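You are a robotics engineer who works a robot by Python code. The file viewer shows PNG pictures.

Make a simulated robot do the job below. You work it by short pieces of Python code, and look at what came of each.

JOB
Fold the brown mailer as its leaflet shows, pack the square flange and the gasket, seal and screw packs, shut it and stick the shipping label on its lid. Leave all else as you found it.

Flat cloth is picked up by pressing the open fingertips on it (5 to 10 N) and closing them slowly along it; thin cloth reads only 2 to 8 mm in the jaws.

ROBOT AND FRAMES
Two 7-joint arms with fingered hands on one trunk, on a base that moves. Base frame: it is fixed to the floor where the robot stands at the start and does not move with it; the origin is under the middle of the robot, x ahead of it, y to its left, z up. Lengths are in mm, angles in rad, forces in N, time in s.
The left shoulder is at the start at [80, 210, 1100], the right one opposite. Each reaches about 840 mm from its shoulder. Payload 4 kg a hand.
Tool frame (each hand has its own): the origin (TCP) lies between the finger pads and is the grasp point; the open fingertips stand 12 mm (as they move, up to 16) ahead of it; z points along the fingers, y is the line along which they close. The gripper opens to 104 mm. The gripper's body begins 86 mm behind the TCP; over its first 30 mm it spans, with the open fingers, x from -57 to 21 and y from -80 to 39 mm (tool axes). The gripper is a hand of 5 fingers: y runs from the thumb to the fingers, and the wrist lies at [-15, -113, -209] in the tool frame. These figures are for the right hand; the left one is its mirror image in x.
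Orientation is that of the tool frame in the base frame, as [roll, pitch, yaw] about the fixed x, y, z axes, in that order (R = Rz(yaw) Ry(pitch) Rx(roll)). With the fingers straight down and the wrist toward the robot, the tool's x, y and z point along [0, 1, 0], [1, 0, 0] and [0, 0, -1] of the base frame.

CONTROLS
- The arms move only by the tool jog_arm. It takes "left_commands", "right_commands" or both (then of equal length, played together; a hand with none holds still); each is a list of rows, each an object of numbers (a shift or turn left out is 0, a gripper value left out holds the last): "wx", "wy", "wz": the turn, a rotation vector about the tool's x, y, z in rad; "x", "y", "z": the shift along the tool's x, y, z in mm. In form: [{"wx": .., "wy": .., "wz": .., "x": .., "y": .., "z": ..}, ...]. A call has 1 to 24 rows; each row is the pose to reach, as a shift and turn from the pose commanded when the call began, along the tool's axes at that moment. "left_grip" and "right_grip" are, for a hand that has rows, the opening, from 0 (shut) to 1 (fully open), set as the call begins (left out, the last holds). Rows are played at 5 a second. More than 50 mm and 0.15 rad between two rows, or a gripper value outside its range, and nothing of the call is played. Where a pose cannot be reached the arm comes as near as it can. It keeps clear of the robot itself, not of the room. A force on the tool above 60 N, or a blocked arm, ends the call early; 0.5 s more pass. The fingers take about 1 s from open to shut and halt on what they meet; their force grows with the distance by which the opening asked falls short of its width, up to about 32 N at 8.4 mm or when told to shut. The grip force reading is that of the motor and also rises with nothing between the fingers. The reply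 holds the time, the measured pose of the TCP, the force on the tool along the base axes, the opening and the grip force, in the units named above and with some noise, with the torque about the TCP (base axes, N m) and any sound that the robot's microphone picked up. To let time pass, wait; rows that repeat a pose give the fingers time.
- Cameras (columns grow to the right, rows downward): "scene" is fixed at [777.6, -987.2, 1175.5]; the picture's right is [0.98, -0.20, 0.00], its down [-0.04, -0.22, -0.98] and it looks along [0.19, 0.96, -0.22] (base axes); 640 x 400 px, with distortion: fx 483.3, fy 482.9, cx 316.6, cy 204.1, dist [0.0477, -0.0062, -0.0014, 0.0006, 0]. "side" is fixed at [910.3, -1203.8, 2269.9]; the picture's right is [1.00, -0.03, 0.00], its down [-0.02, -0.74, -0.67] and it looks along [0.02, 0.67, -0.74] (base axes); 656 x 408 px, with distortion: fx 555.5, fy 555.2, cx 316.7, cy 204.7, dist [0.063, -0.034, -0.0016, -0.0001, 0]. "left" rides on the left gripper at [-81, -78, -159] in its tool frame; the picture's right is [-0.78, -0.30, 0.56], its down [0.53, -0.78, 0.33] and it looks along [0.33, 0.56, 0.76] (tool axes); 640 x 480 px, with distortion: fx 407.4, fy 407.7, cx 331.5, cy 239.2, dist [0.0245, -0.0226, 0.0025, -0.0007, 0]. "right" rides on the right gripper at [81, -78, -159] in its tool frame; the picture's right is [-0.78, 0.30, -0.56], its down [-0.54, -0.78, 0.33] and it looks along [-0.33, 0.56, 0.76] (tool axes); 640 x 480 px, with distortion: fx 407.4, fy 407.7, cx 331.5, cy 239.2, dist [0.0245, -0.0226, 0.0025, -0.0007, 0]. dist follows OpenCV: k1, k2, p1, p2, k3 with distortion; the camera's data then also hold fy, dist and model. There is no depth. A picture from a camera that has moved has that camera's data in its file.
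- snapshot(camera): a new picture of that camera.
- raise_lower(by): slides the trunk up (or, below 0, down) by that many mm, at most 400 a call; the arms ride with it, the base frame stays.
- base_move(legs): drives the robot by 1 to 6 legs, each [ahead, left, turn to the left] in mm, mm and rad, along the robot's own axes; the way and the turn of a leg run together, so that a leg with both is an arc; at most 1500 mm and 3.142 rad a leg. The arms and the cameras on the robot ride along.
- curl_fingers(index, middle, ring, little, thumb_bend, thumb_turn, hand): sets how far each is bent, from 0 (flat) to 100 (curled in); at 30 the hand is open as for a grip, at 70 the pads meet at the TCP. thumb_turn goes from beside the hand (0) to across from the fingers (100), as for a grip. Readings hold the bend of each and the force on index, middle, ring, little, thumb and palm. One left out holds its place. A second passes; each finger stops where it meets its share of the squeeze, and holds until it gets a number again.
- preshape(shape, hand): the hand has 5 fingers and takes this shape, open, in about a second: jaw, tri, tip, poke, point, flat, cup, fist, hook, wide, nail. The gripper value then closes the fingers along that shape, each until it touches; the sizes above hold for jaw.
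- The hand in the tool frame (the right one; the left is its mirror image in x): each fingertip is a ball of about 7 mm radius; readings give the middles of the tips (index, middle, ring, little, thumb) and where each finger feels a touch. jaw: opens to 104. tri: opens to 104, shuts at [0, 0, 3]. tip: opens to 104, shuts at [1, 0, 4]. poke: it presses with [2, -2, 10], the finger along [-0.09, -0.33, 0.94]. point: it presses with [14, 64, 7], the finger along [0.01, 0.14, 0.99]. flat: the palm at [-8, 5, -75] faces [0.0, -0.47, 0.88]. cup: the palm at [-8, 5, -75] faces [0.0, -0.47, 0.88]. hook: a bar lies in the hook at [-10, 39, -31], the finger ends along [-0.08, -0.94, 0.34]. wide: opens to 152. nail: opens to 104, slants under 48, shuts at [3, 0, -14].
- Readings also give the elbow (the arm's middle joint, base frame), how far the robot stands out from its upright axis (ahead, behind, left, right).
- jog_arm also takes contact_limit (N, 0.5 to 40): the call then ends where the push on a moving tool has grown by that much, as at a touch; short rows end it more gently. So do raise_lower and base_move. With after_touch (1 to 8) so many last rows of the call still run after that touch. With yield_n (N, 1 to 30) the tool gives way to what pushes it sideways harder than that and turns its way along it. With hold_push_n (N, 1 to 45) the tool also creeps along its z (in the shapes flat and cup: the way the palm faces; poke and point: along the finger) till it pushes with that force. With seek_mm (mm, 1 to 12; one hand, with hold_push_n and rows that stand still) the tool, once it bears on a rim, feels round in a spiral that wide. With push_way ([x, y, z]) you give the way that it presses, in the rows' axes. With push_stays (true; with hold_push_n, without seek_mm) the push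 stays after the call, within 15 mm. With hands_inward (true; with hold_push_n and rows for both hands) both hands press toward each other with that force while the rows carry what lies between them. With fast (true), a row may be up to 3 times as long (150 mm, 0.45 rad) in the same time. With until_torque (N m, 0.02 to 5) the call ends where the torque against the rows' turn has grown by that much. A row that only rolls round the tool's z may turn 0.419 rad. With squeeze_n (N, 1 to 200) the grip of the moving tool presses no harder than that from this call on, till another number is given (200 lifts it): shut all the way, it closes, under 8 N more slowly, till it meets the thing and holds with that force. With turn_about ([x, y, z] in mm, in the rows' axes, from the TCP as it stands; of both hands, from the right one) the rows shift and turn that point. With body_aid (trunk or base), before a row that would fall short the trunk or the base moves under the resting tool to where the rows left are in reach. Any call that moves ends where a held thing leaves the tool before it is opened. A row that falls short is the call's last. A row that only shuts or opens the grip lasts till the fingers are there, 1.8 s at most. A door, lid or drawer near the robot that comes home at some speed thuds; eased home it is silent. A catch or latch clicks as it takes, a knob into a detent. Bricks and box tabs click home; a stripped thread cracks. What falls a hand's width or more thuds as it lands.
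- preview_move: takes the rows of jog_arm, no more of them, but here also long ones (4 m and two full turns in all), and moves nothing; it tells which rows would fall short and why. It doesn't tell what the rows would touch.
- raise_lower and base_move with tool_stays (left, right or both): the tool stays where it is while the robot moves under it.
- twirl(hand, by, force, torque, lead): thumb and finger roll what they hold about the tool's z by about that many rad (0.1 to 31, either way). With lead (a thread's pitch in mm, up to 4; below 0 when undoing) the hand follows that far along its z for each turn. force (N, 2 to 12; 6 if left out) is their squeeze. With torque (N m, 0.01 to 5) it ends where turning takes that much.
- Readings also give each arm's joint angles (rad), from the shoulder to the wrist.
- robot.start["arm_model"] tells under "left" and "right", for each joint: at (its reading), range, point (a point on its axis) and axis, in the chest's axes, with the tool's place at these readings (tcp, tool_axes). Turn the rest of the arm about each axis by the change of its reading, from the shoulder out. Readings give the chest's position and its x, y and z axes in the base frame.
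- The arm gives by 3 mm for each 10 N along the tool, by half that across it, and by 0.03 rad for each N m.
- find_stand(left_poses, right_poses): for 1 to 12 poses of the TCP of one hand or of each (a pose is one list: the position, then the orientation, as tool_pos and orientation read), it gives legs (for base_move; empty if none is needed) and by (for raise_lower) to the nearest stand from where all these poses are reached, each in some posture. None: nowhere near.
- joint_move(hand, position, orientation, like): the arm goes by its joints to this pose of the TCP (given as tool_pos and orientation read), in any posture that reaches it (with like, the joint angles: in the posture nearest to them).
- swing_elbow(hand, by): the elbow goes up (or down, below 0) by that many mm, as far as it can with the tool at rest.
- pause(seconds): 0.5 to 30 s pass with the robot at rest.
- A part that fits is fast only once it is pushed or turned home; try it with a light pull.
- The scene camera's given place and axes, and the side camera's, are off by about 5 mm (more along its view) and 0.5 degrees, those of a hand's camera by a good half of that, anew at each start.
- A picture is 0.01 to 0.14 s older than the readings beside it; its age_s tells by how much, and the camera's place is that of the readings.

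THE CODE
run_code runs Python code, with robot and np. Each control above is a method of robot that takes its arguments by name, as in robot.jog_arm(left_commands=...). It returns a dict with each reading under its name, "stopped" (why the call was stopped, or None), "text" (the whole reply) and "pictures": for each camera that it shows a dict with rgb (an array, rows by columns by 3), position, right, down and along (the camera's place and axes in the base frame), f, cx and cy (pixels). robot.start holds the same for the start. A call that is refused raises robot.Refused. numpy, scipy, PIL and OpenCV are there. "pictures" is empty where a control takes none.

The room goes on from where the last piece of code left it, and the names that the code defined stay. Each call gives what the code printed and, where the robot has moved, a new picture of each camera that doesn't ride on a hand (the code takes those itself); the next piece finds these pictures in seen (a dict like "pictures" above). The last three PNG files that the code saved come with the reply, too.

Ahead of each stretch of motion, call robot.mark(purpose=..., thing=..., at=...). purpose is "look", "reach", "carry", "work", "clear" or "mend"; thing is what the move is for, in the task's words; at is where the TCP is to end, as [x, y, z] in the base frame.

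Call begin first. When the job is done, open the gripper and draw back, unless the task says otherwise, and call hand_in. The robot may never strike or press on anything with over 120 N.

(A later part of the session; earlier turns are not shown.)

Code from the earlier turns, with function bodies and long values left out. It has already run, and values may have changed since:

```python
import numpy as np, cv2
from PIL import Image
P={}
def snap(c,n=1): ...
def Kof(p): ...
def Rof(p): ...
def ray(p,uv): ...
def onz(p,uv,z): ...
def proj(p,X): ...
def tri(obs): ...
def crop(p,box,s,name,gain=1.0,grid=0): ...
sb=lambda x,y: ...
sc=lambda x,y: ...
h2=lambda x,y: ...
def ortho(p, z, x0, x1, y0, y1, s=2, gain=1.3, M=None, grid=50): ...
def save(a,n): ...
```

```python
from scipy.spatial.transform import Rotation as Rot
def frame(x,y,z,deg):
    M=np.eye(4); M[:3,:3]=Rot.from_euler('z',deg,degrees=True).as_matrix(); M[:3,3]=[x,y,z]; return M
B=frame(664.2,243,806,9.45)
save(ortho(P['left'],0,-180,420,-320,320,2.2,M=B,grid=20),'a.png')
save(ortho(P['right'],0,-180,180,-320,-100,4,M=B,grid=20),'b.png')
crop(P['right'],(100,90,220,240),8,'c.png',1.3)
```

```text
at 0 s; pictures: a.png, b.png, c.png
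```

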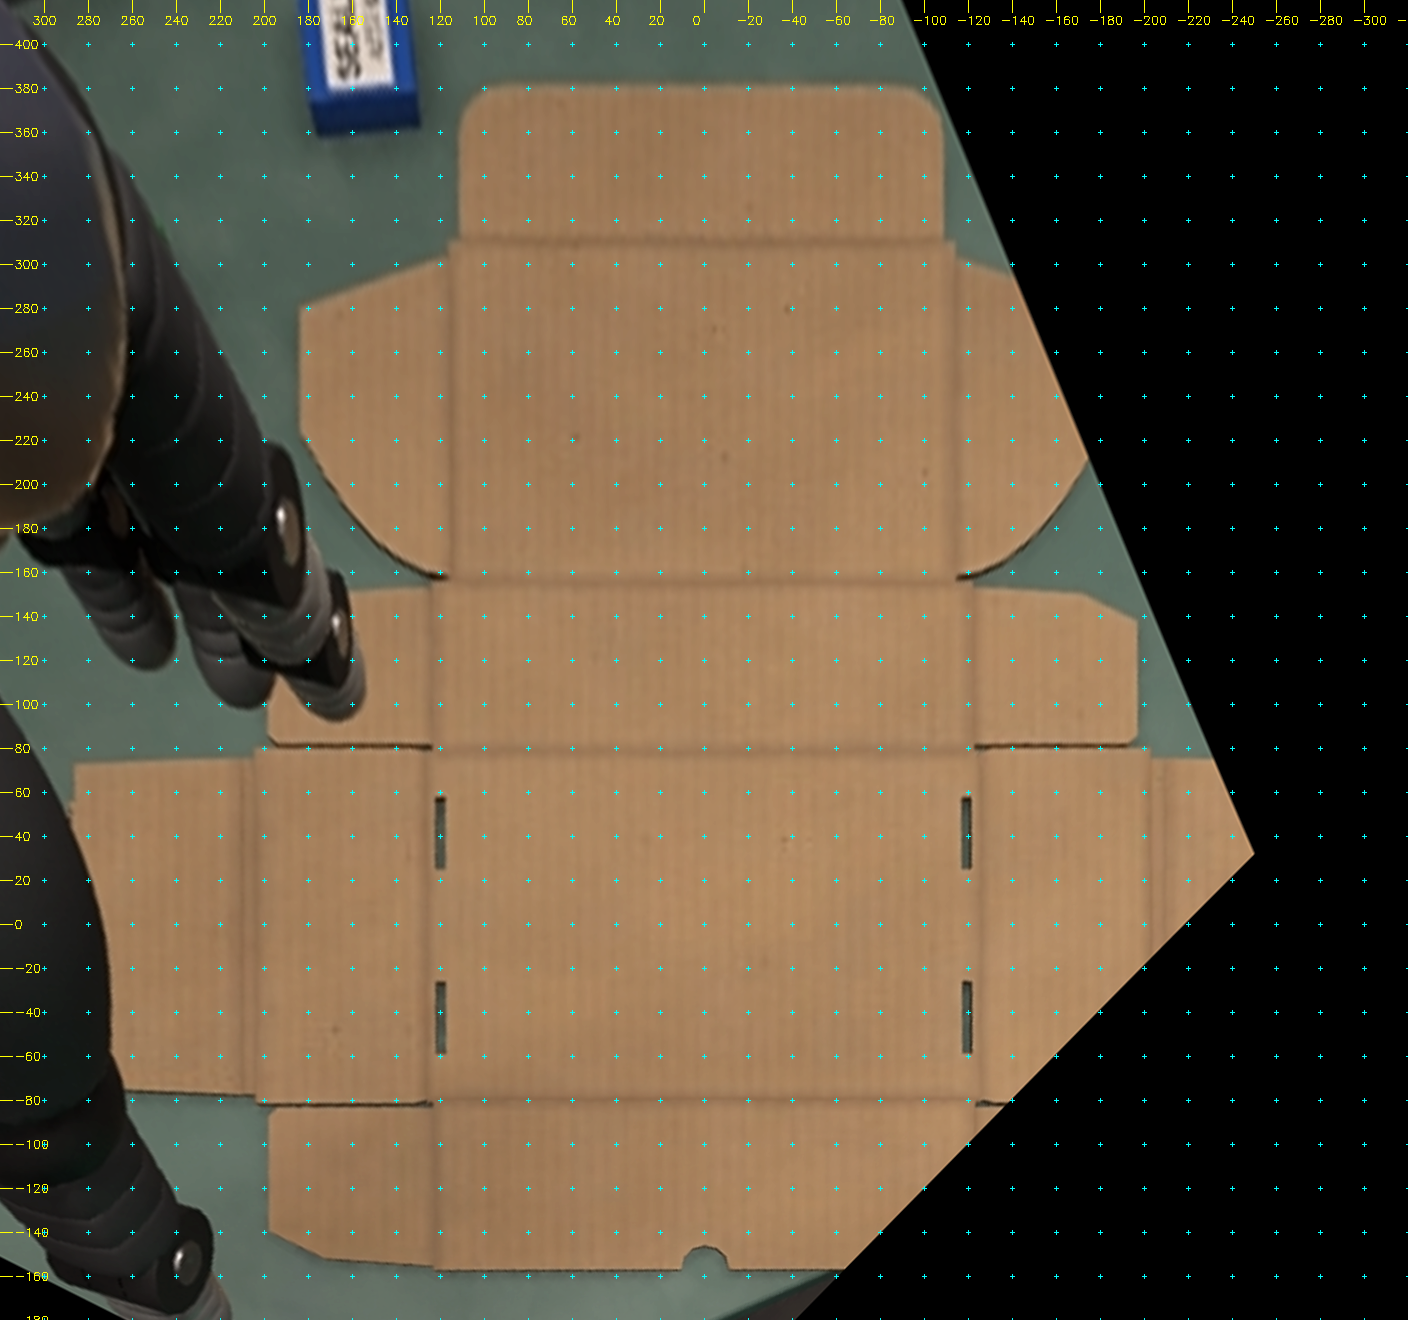

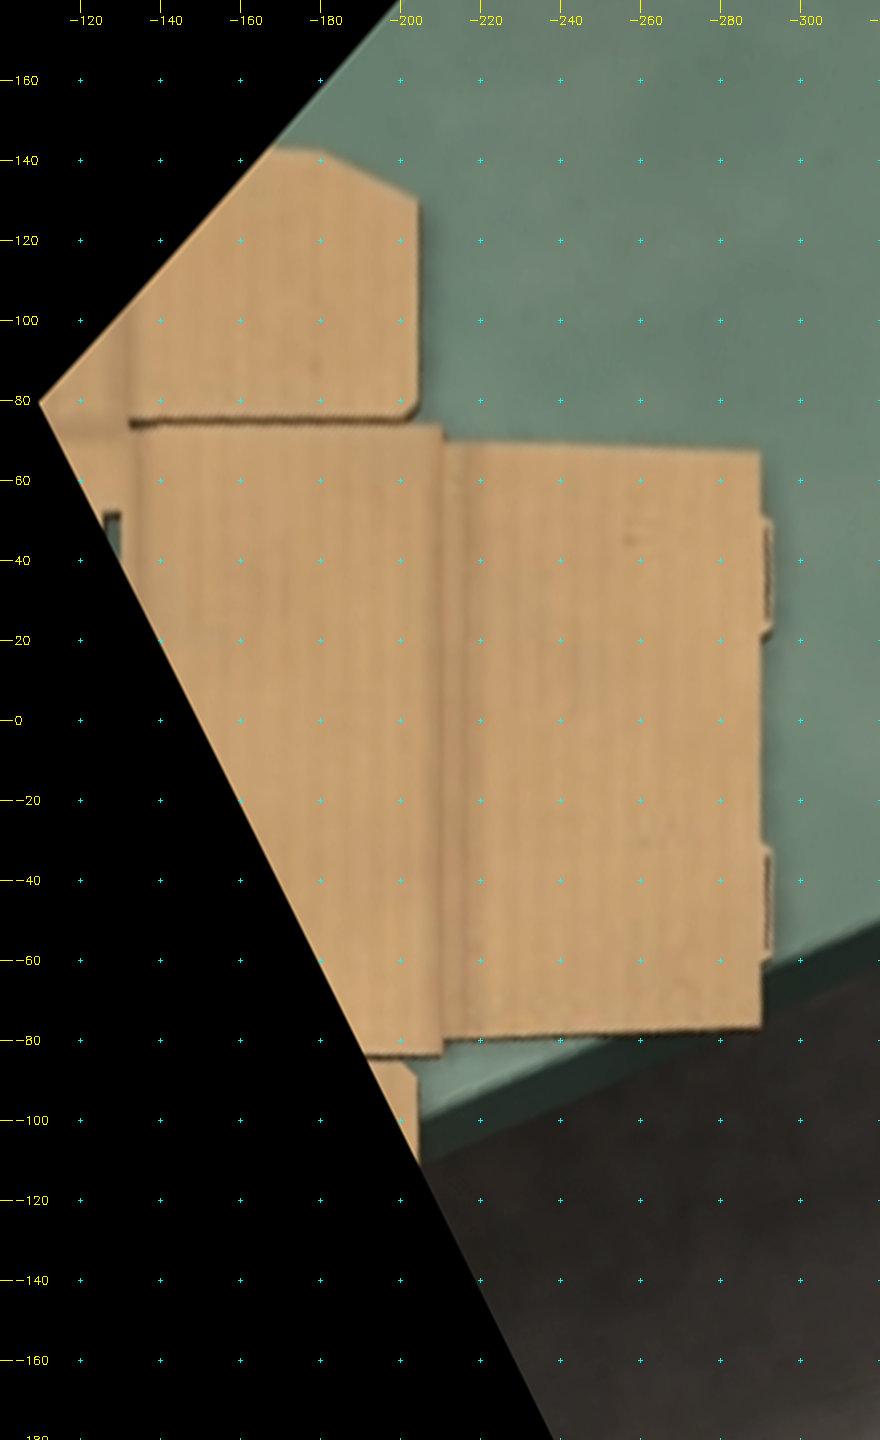

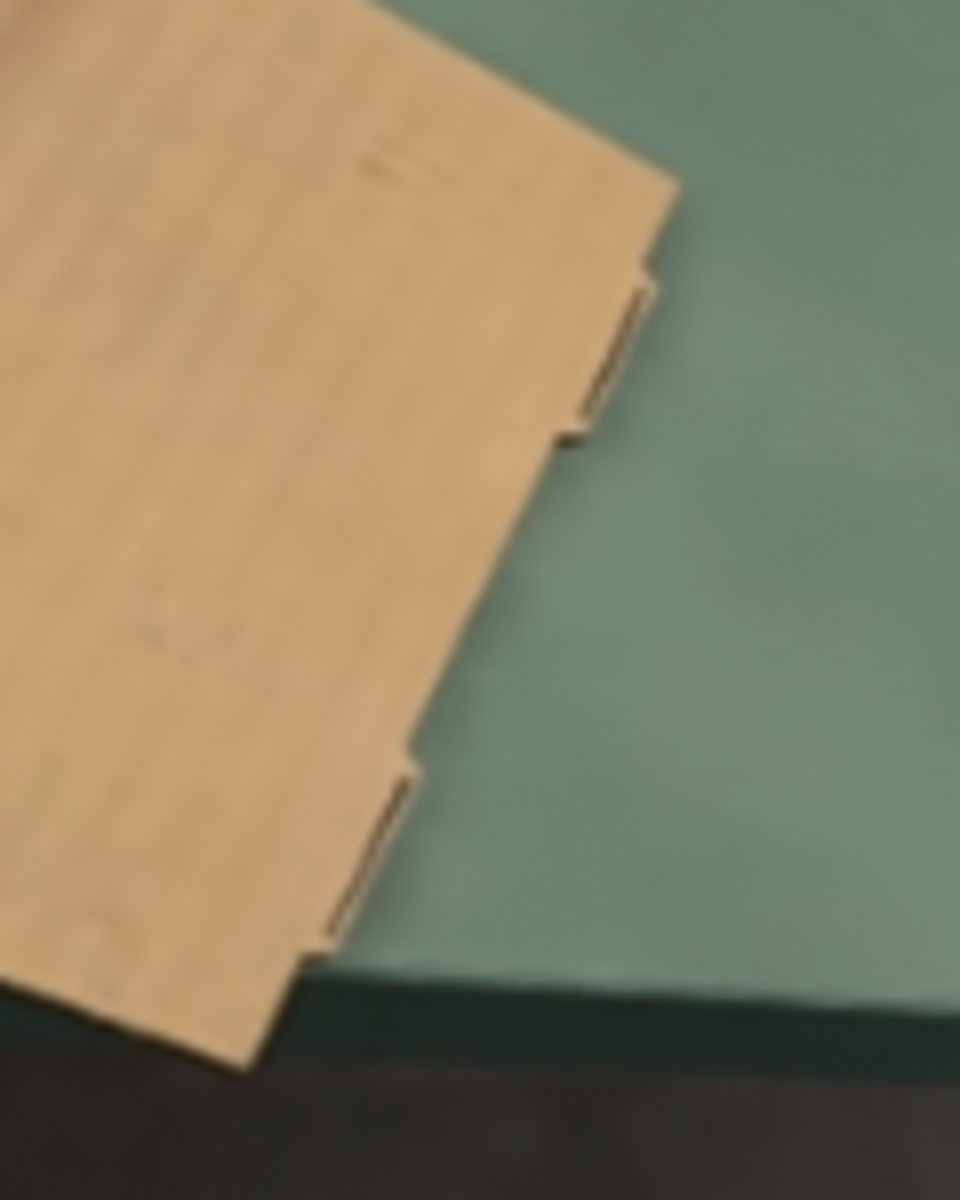

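```python
def pose(r,h):
    M=np.eye(4); M[:3,:3]=Rot.from_euler('xyz',r[h+'_orientation']).as_matrix(); M[:3,3]=r[h+'_tool_pos']; return M
r0=robot.start
TL=pose(r0,'left'); TR=pose(r0,'right')
# plane: image up = -z tool, left = -y tool
def handplane(T,xoff=0):
    M=np.eye(4); M[:3,0]=-T[:3,2]; M[:3,1]=-T[:3,1]; M[:3,2]=T[:3,0]; M[:3,3]=T[:3,3]+xoff*T[:3,0]; return M
save(ortho(P['scene'],0,-40,300,-120,260,3.2,gain=2.2,M=handplane(TL),grid=20),'a.png')
crop(P['scene'],(0,30,160,210),6,'b.png',2.2)
crop(P['side'],(0,30,230,320),4.5,'c.png',1.8)
print(r0['text'])
```

```text
time_s: 0.0
left_tool_pos: [489.0, 315.1, 1050.4]
left_orientation: [-3.139, -0.001, 1.572]
left_force: [0.3, -0.1, -0.2]
left_torque: [-0.02, 0.01, -0.01]
left_grip_width: 103.8
left_grip_force: 0.0
left_shape: jaw
left_bend: [30.0, 30.0, 30.0, 30.0, 30.0, 97.0]
left_finger forces: [0.1, 0.1, 0.0, 0.0, 0.1, 0.0]
left_fingertips: [[-5.5, 58.1, 2.7], [10.9, 58.5, 5.0], [27.1, 59.5, 0.0], [43.4, 56.7, -18.9], [-0.4, -59.2, 1.7]]
left_joint angles: [0.85, 1.292, -0.539, 1.745, 0.935, -2.014, 0.319]
left_elbow: [257.2, 430.4, 1000.5]
right_tool_pos: [550.5, -164.0, 1027.9]
right_orientation: [-3.14, 0.0, 1.571]
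right_force: [0.0, 1.2, -0.5]
right_torque: [-0.01, 0.01, -0.04]
right_grip_width: 103.4
right_grip_force: 0.0
right_shape: jaw
right_bend: [30.0, 30.0, 30.0, 30.0, 30.0, 97.0]
right_finger forces: [0.0, 0.0, 0.0, 0.0, 0.0, 0.0]
right_fingertips: [[6.3, 58.5, 3.1], [-10.8, 59.0, 3.5], [-28.3, 58.9, 1.1], [-43.2, 57.3, -19.5], [0.0, -58.8, 2.1]]
right_joint angles: [0.33, 1.234, -0.545, 1.632, 0.534, -2.016, 0.48]
right_elbow: [340.4, -306.9, 987.9]
trunk travel left (down, up): [-475.0, 365.0]
robot x, y, heading: [-1.4, 1.7, -0.001]
stands out: [627.0, 270.0, 503.0, 378.0]
chest position: [3.4, -0.5, 1100.1]
chest axes: [[1.0, 0.0, -0.0029], [0.0, 1.0, -0.0006], [0.0029, 0.0006, 1.0]]
at 0 s; pictures: a.png, b.png, c.png
```

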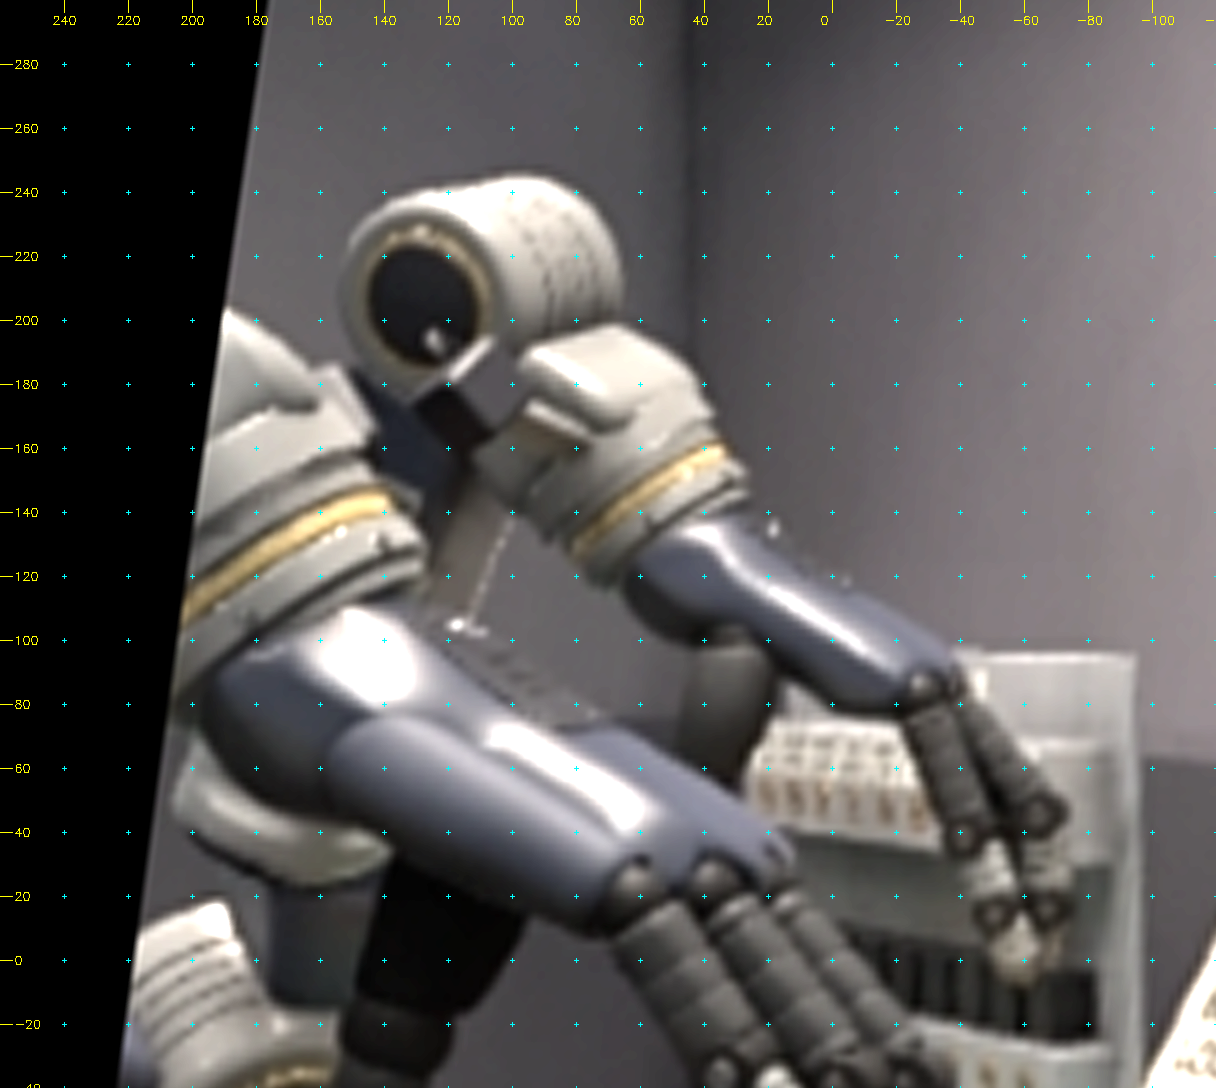

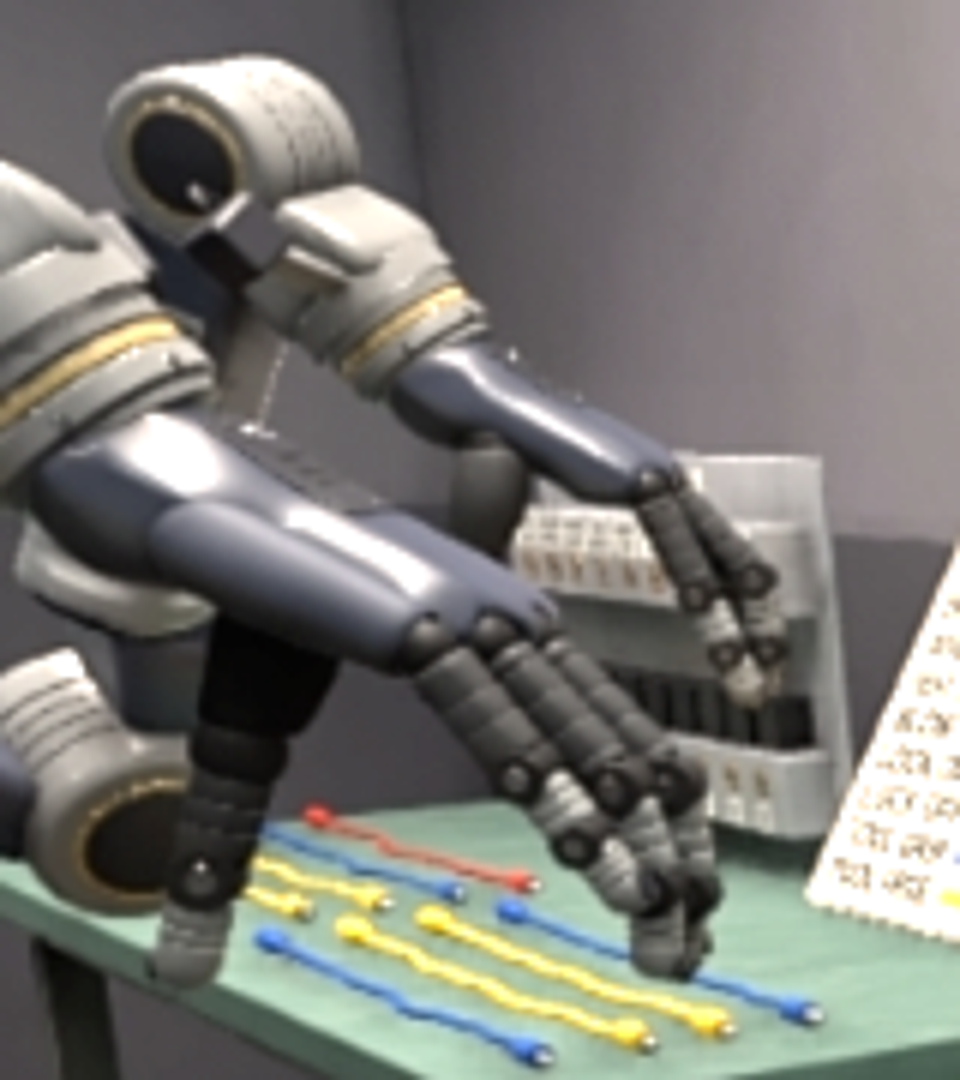

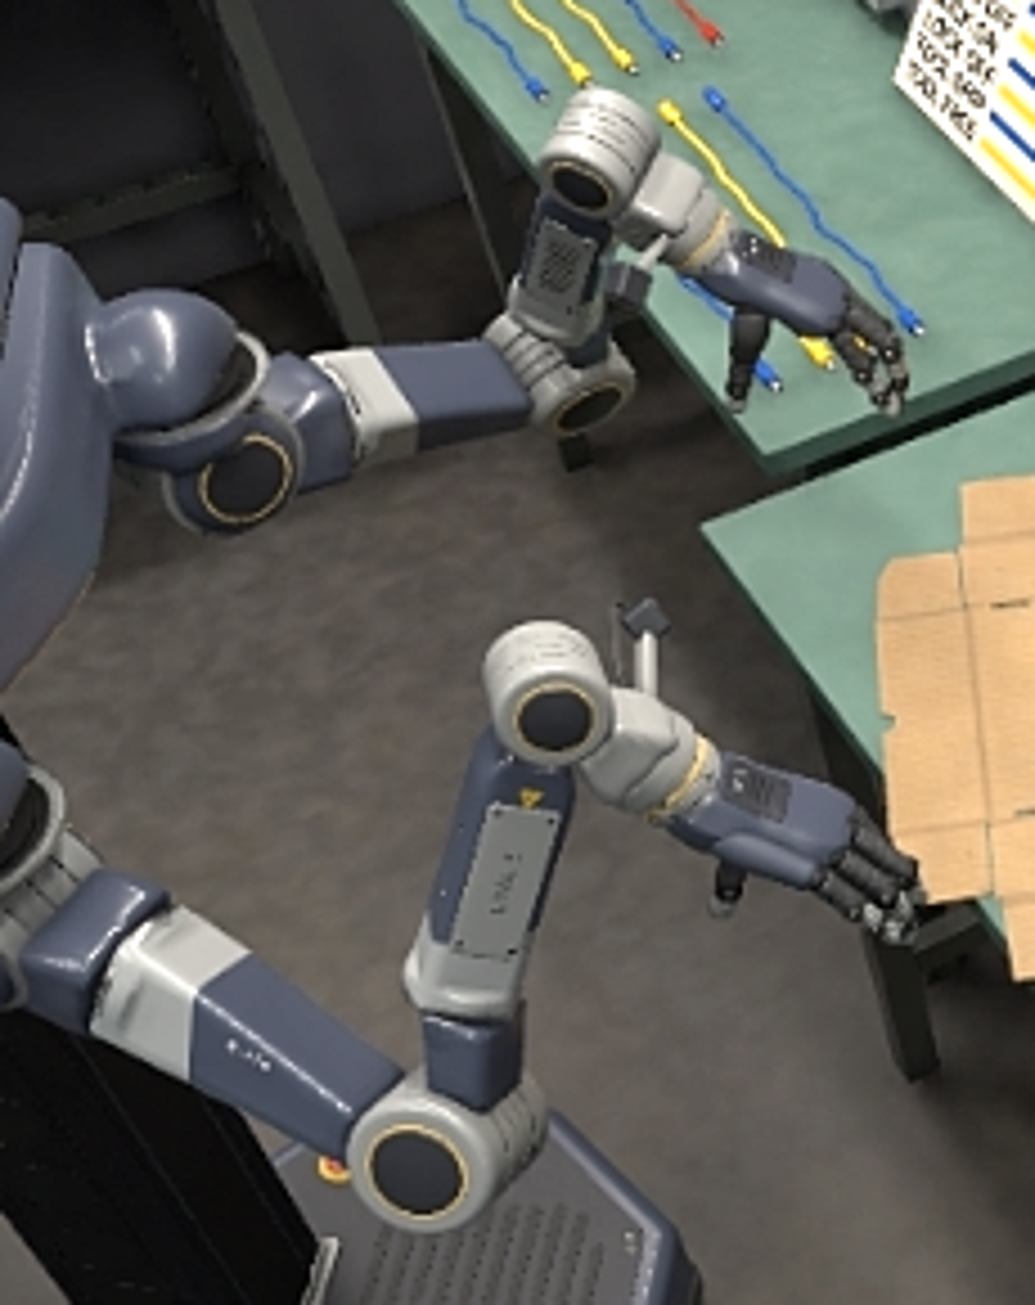

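```python
import time
save(ortho(P['side'],0,-400,1400,-900,1100,0.6,gain=2.5,grid=200),'a.png')
save(ortho(P['side'],250,-400,700,-600,600,0.9,gain=2.5,grid=100),'b.png')
crop(P['scene'],(0,200,400,400),3.5,'c.png',3,20)
AM=robot.start['arm_model']
def expm(ax,p,th):
    R=Rot.from_rotvec(np.array(ax)/np.linalg.norm(ax)*th).as_matrix(); M=np.eye(4); M[:3,:3]=R; M[:3,3]=np.array(p)-R@np.array(p); return M
def fk(h,q,full=False):
    a=AM[h]; M=np.eye(4); pts=[];axs=[]
    for i in range(7):
        pts.append(M[:3,:3]@a['point'][i]+M[:3,3]); axs.append(M[:3,:3]@a['axis'][i])
        M=M@expm(a['axis'][i],a['point'][i],q[i]-a['at'][i])
    T=np.eye(4); T[:3,:3]=np.array(a['tool_axes']).T; T[:3,3]=a['tcp']
    T=M@T
    return (T,np.array(pts),np.array(axs)) if full else T
def chest(r):
    M=np.eye(4); M[:3,:3]=np.array(r['chest axes']).T; M[:3,3]=r['chest position']; return M
print(chest(r0)@fk('left',r0['left_joint angles']), TL)
def ik(h,T,q0,it=60):
    q=np.array(q0,float); rg=np.array(AM[h]['range'])
    for k in range(it):
        F,p,a=fk(h,q,True)
        e=np.r_[(T[:3,3]-F[:3,3])/300,Rot.from_matrix(T[:3,:3]@F[:3,:3].T).as_rotvec()]
        if np.linalg.norm(e)<1e-4: break
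        J=np.vstack([np.cross(a,F[:3,3]-p).T/300,a.T])
        W=np.ones(7)
        for _ in range(2):
            Jw=J*W; dq=W*(Jw.T@np.linalg.solve(Jw@Jw.T+1e-3*np.eye(6),e))
            W=np.where(((q<=rg[:,0]+1e-6)&(dq<0))|((q>=rg[:,1]-1e-6)&(dq>0)),0,W)
        dq*=min(1,0.3/max(1e-9,abs(dq).max())); q=np.clip(q+dq,rg[:,0],rg[:,1])
    return q,np.linalg.norm(e[:3])*300,np.linalg.norm(e[3:])
```

```text
[[   0.     1.     0.   486.6]
 [   1.    -0.     0.   314.9]
 [   0.     0.    -1.  1053. ]
 [   0.     0.     0.     1. ]] [[  -0.     1.    -0.   489. ]
 [   1.     0.     0.   315.1]
 [   0.    -0.    -1.  1050.4]
 [   0.     0.     0.     1. ]]
at 0 s; pictures: a.png, b.png, c.png
```

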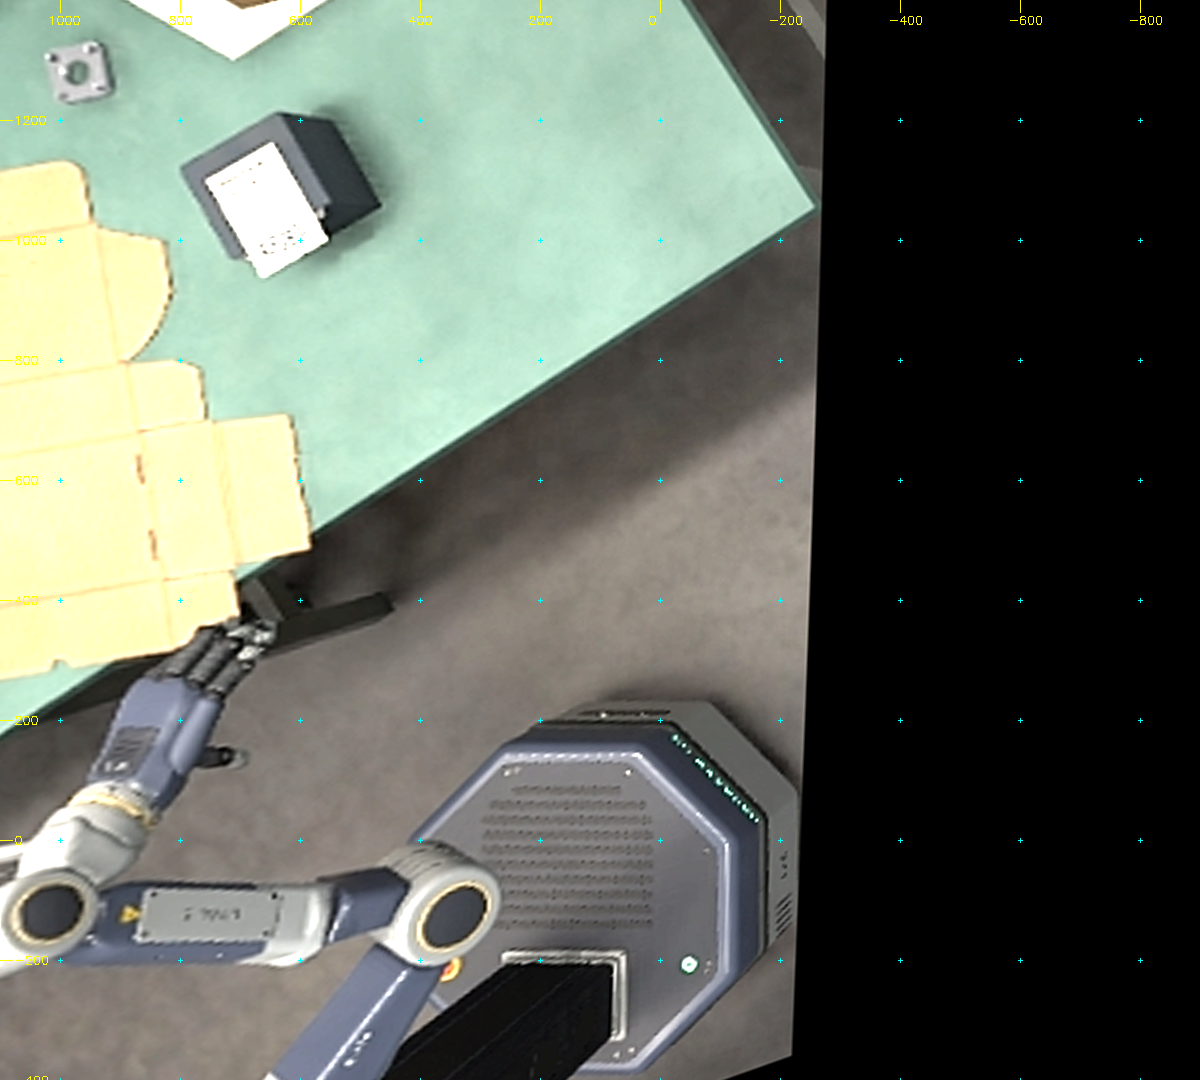

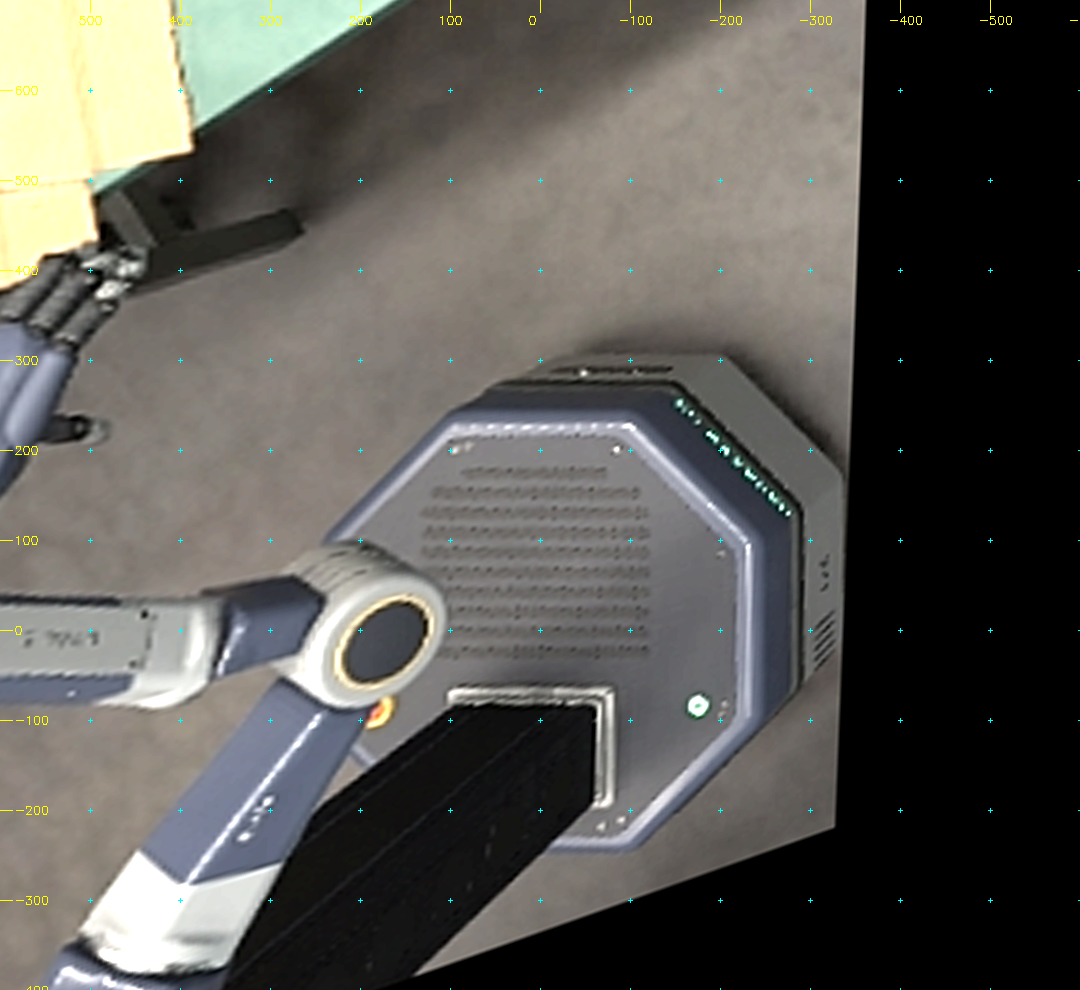

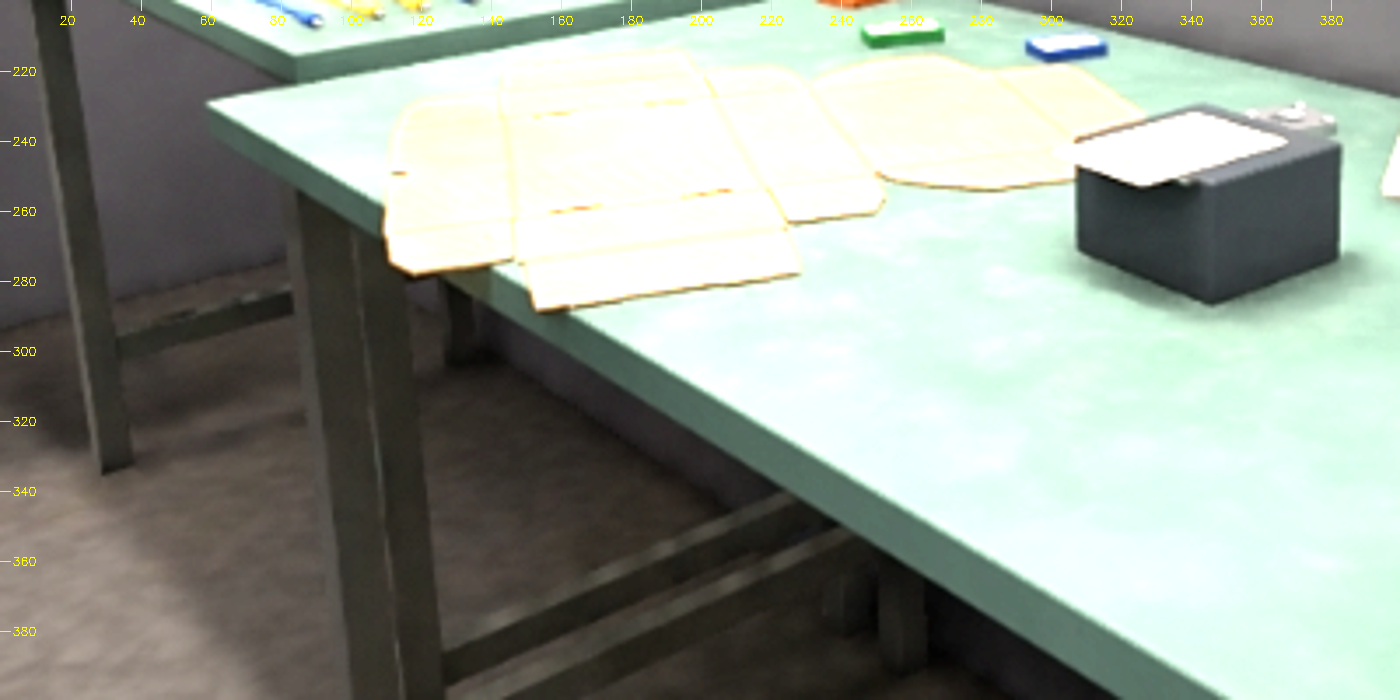

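```python
robot.mark(purpose="reach",thing="brown mailer",at=[700,170,815])
r=robot.preshape(shape='flat',hand='right')
print(r['text'])
for c in ['scene','side','right']: P[c]=snap(c,6)
TR=pose(r,'right')
save(ortho(P['scene'],0,-40,260,-140,160,3.2,gain=2.2,M=handplane(TR,-15),grid=20),'a.png')
crop(P['side'],(90,160,250,280),7,'b.png',1.8)
save(P['right']['rgb'],'c.png')
```

```text
time_s: 0.9
left_tool_pos: [489.0, 315.0, 1050.6]
left_orientation: [-3.139, 0.001, 1.572]
left_force: [0.2, -0.1, 0.1]
left_torque: [0.0, -0.04, 0.03]
left_grip_width: 103.8
left_grip_force: 0.0
left_shape: jaw
left_bend: [30.0, 30.0, 30.0, 30.0, 30.0, 97.0]
left_finger forces: [0.0, 0.0, 0.0, 0.0, 0.0, 0.0]
left_fingertips: [[-5.5, 58.1, 2.7], [10.9, 58.5, 5.0], [27.1, 59.5, 0.0], [43.4, 56.7, -18.9], [-0.4, -59.2, 1.7]]
left_joint angles: [0.85, 1.292, -0.539, 1.744, 0.935, -2.016, 0.319]
left_elbow: [261.4, 430.5, 1000.0]
right_tool_pos: [550.5, -164.2, 1028.3]
right_orientation: [-3.14, 0.002, 1.571]
right_force: [0.2, -0.1, -0.4]
right_torque: [0.02, 0.0, 0.0]
right_grip_width: 0.0
right_grip_force: 0.1
right_shape: flat
right_bend: [2.0, 1.0, 2.0, 4.0, 33.0, 16.0]
right_finger forces: [0.0, 0.0, 0.0, 0.0, 0.2, 0.0]
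right_fingertips: [[10.6, 91.8, -20.6], [-9.9, 103.1, -15.6], [-32.3, 94.7, -20.7], [-54.2, 71.6, -31.8], [48.3, 51.8, -45.2]]
right_joint angles: [0.33, 1.236, -0.545, 1.63, 0.536, -2.018, 0.48]
right_elbow: [340.4, -306.9, 987.9]
trunk travel left (down, up): [-475.0, 365.0]
robot x, y, heading: [-1.4, 1.7, -0.001]
stands out: [665.0, 270.0, 503.0, 378.0]
chest position: [3.4, -0.5, 1100.1]
chest axes: [[1.0, 0.0, -0.0029], [0.0, 1.0, -0.0006], [0.0029, 0.0006, 1.0]]
at 1 s; pictures: scene, side, a.png, b.png, c.png
```

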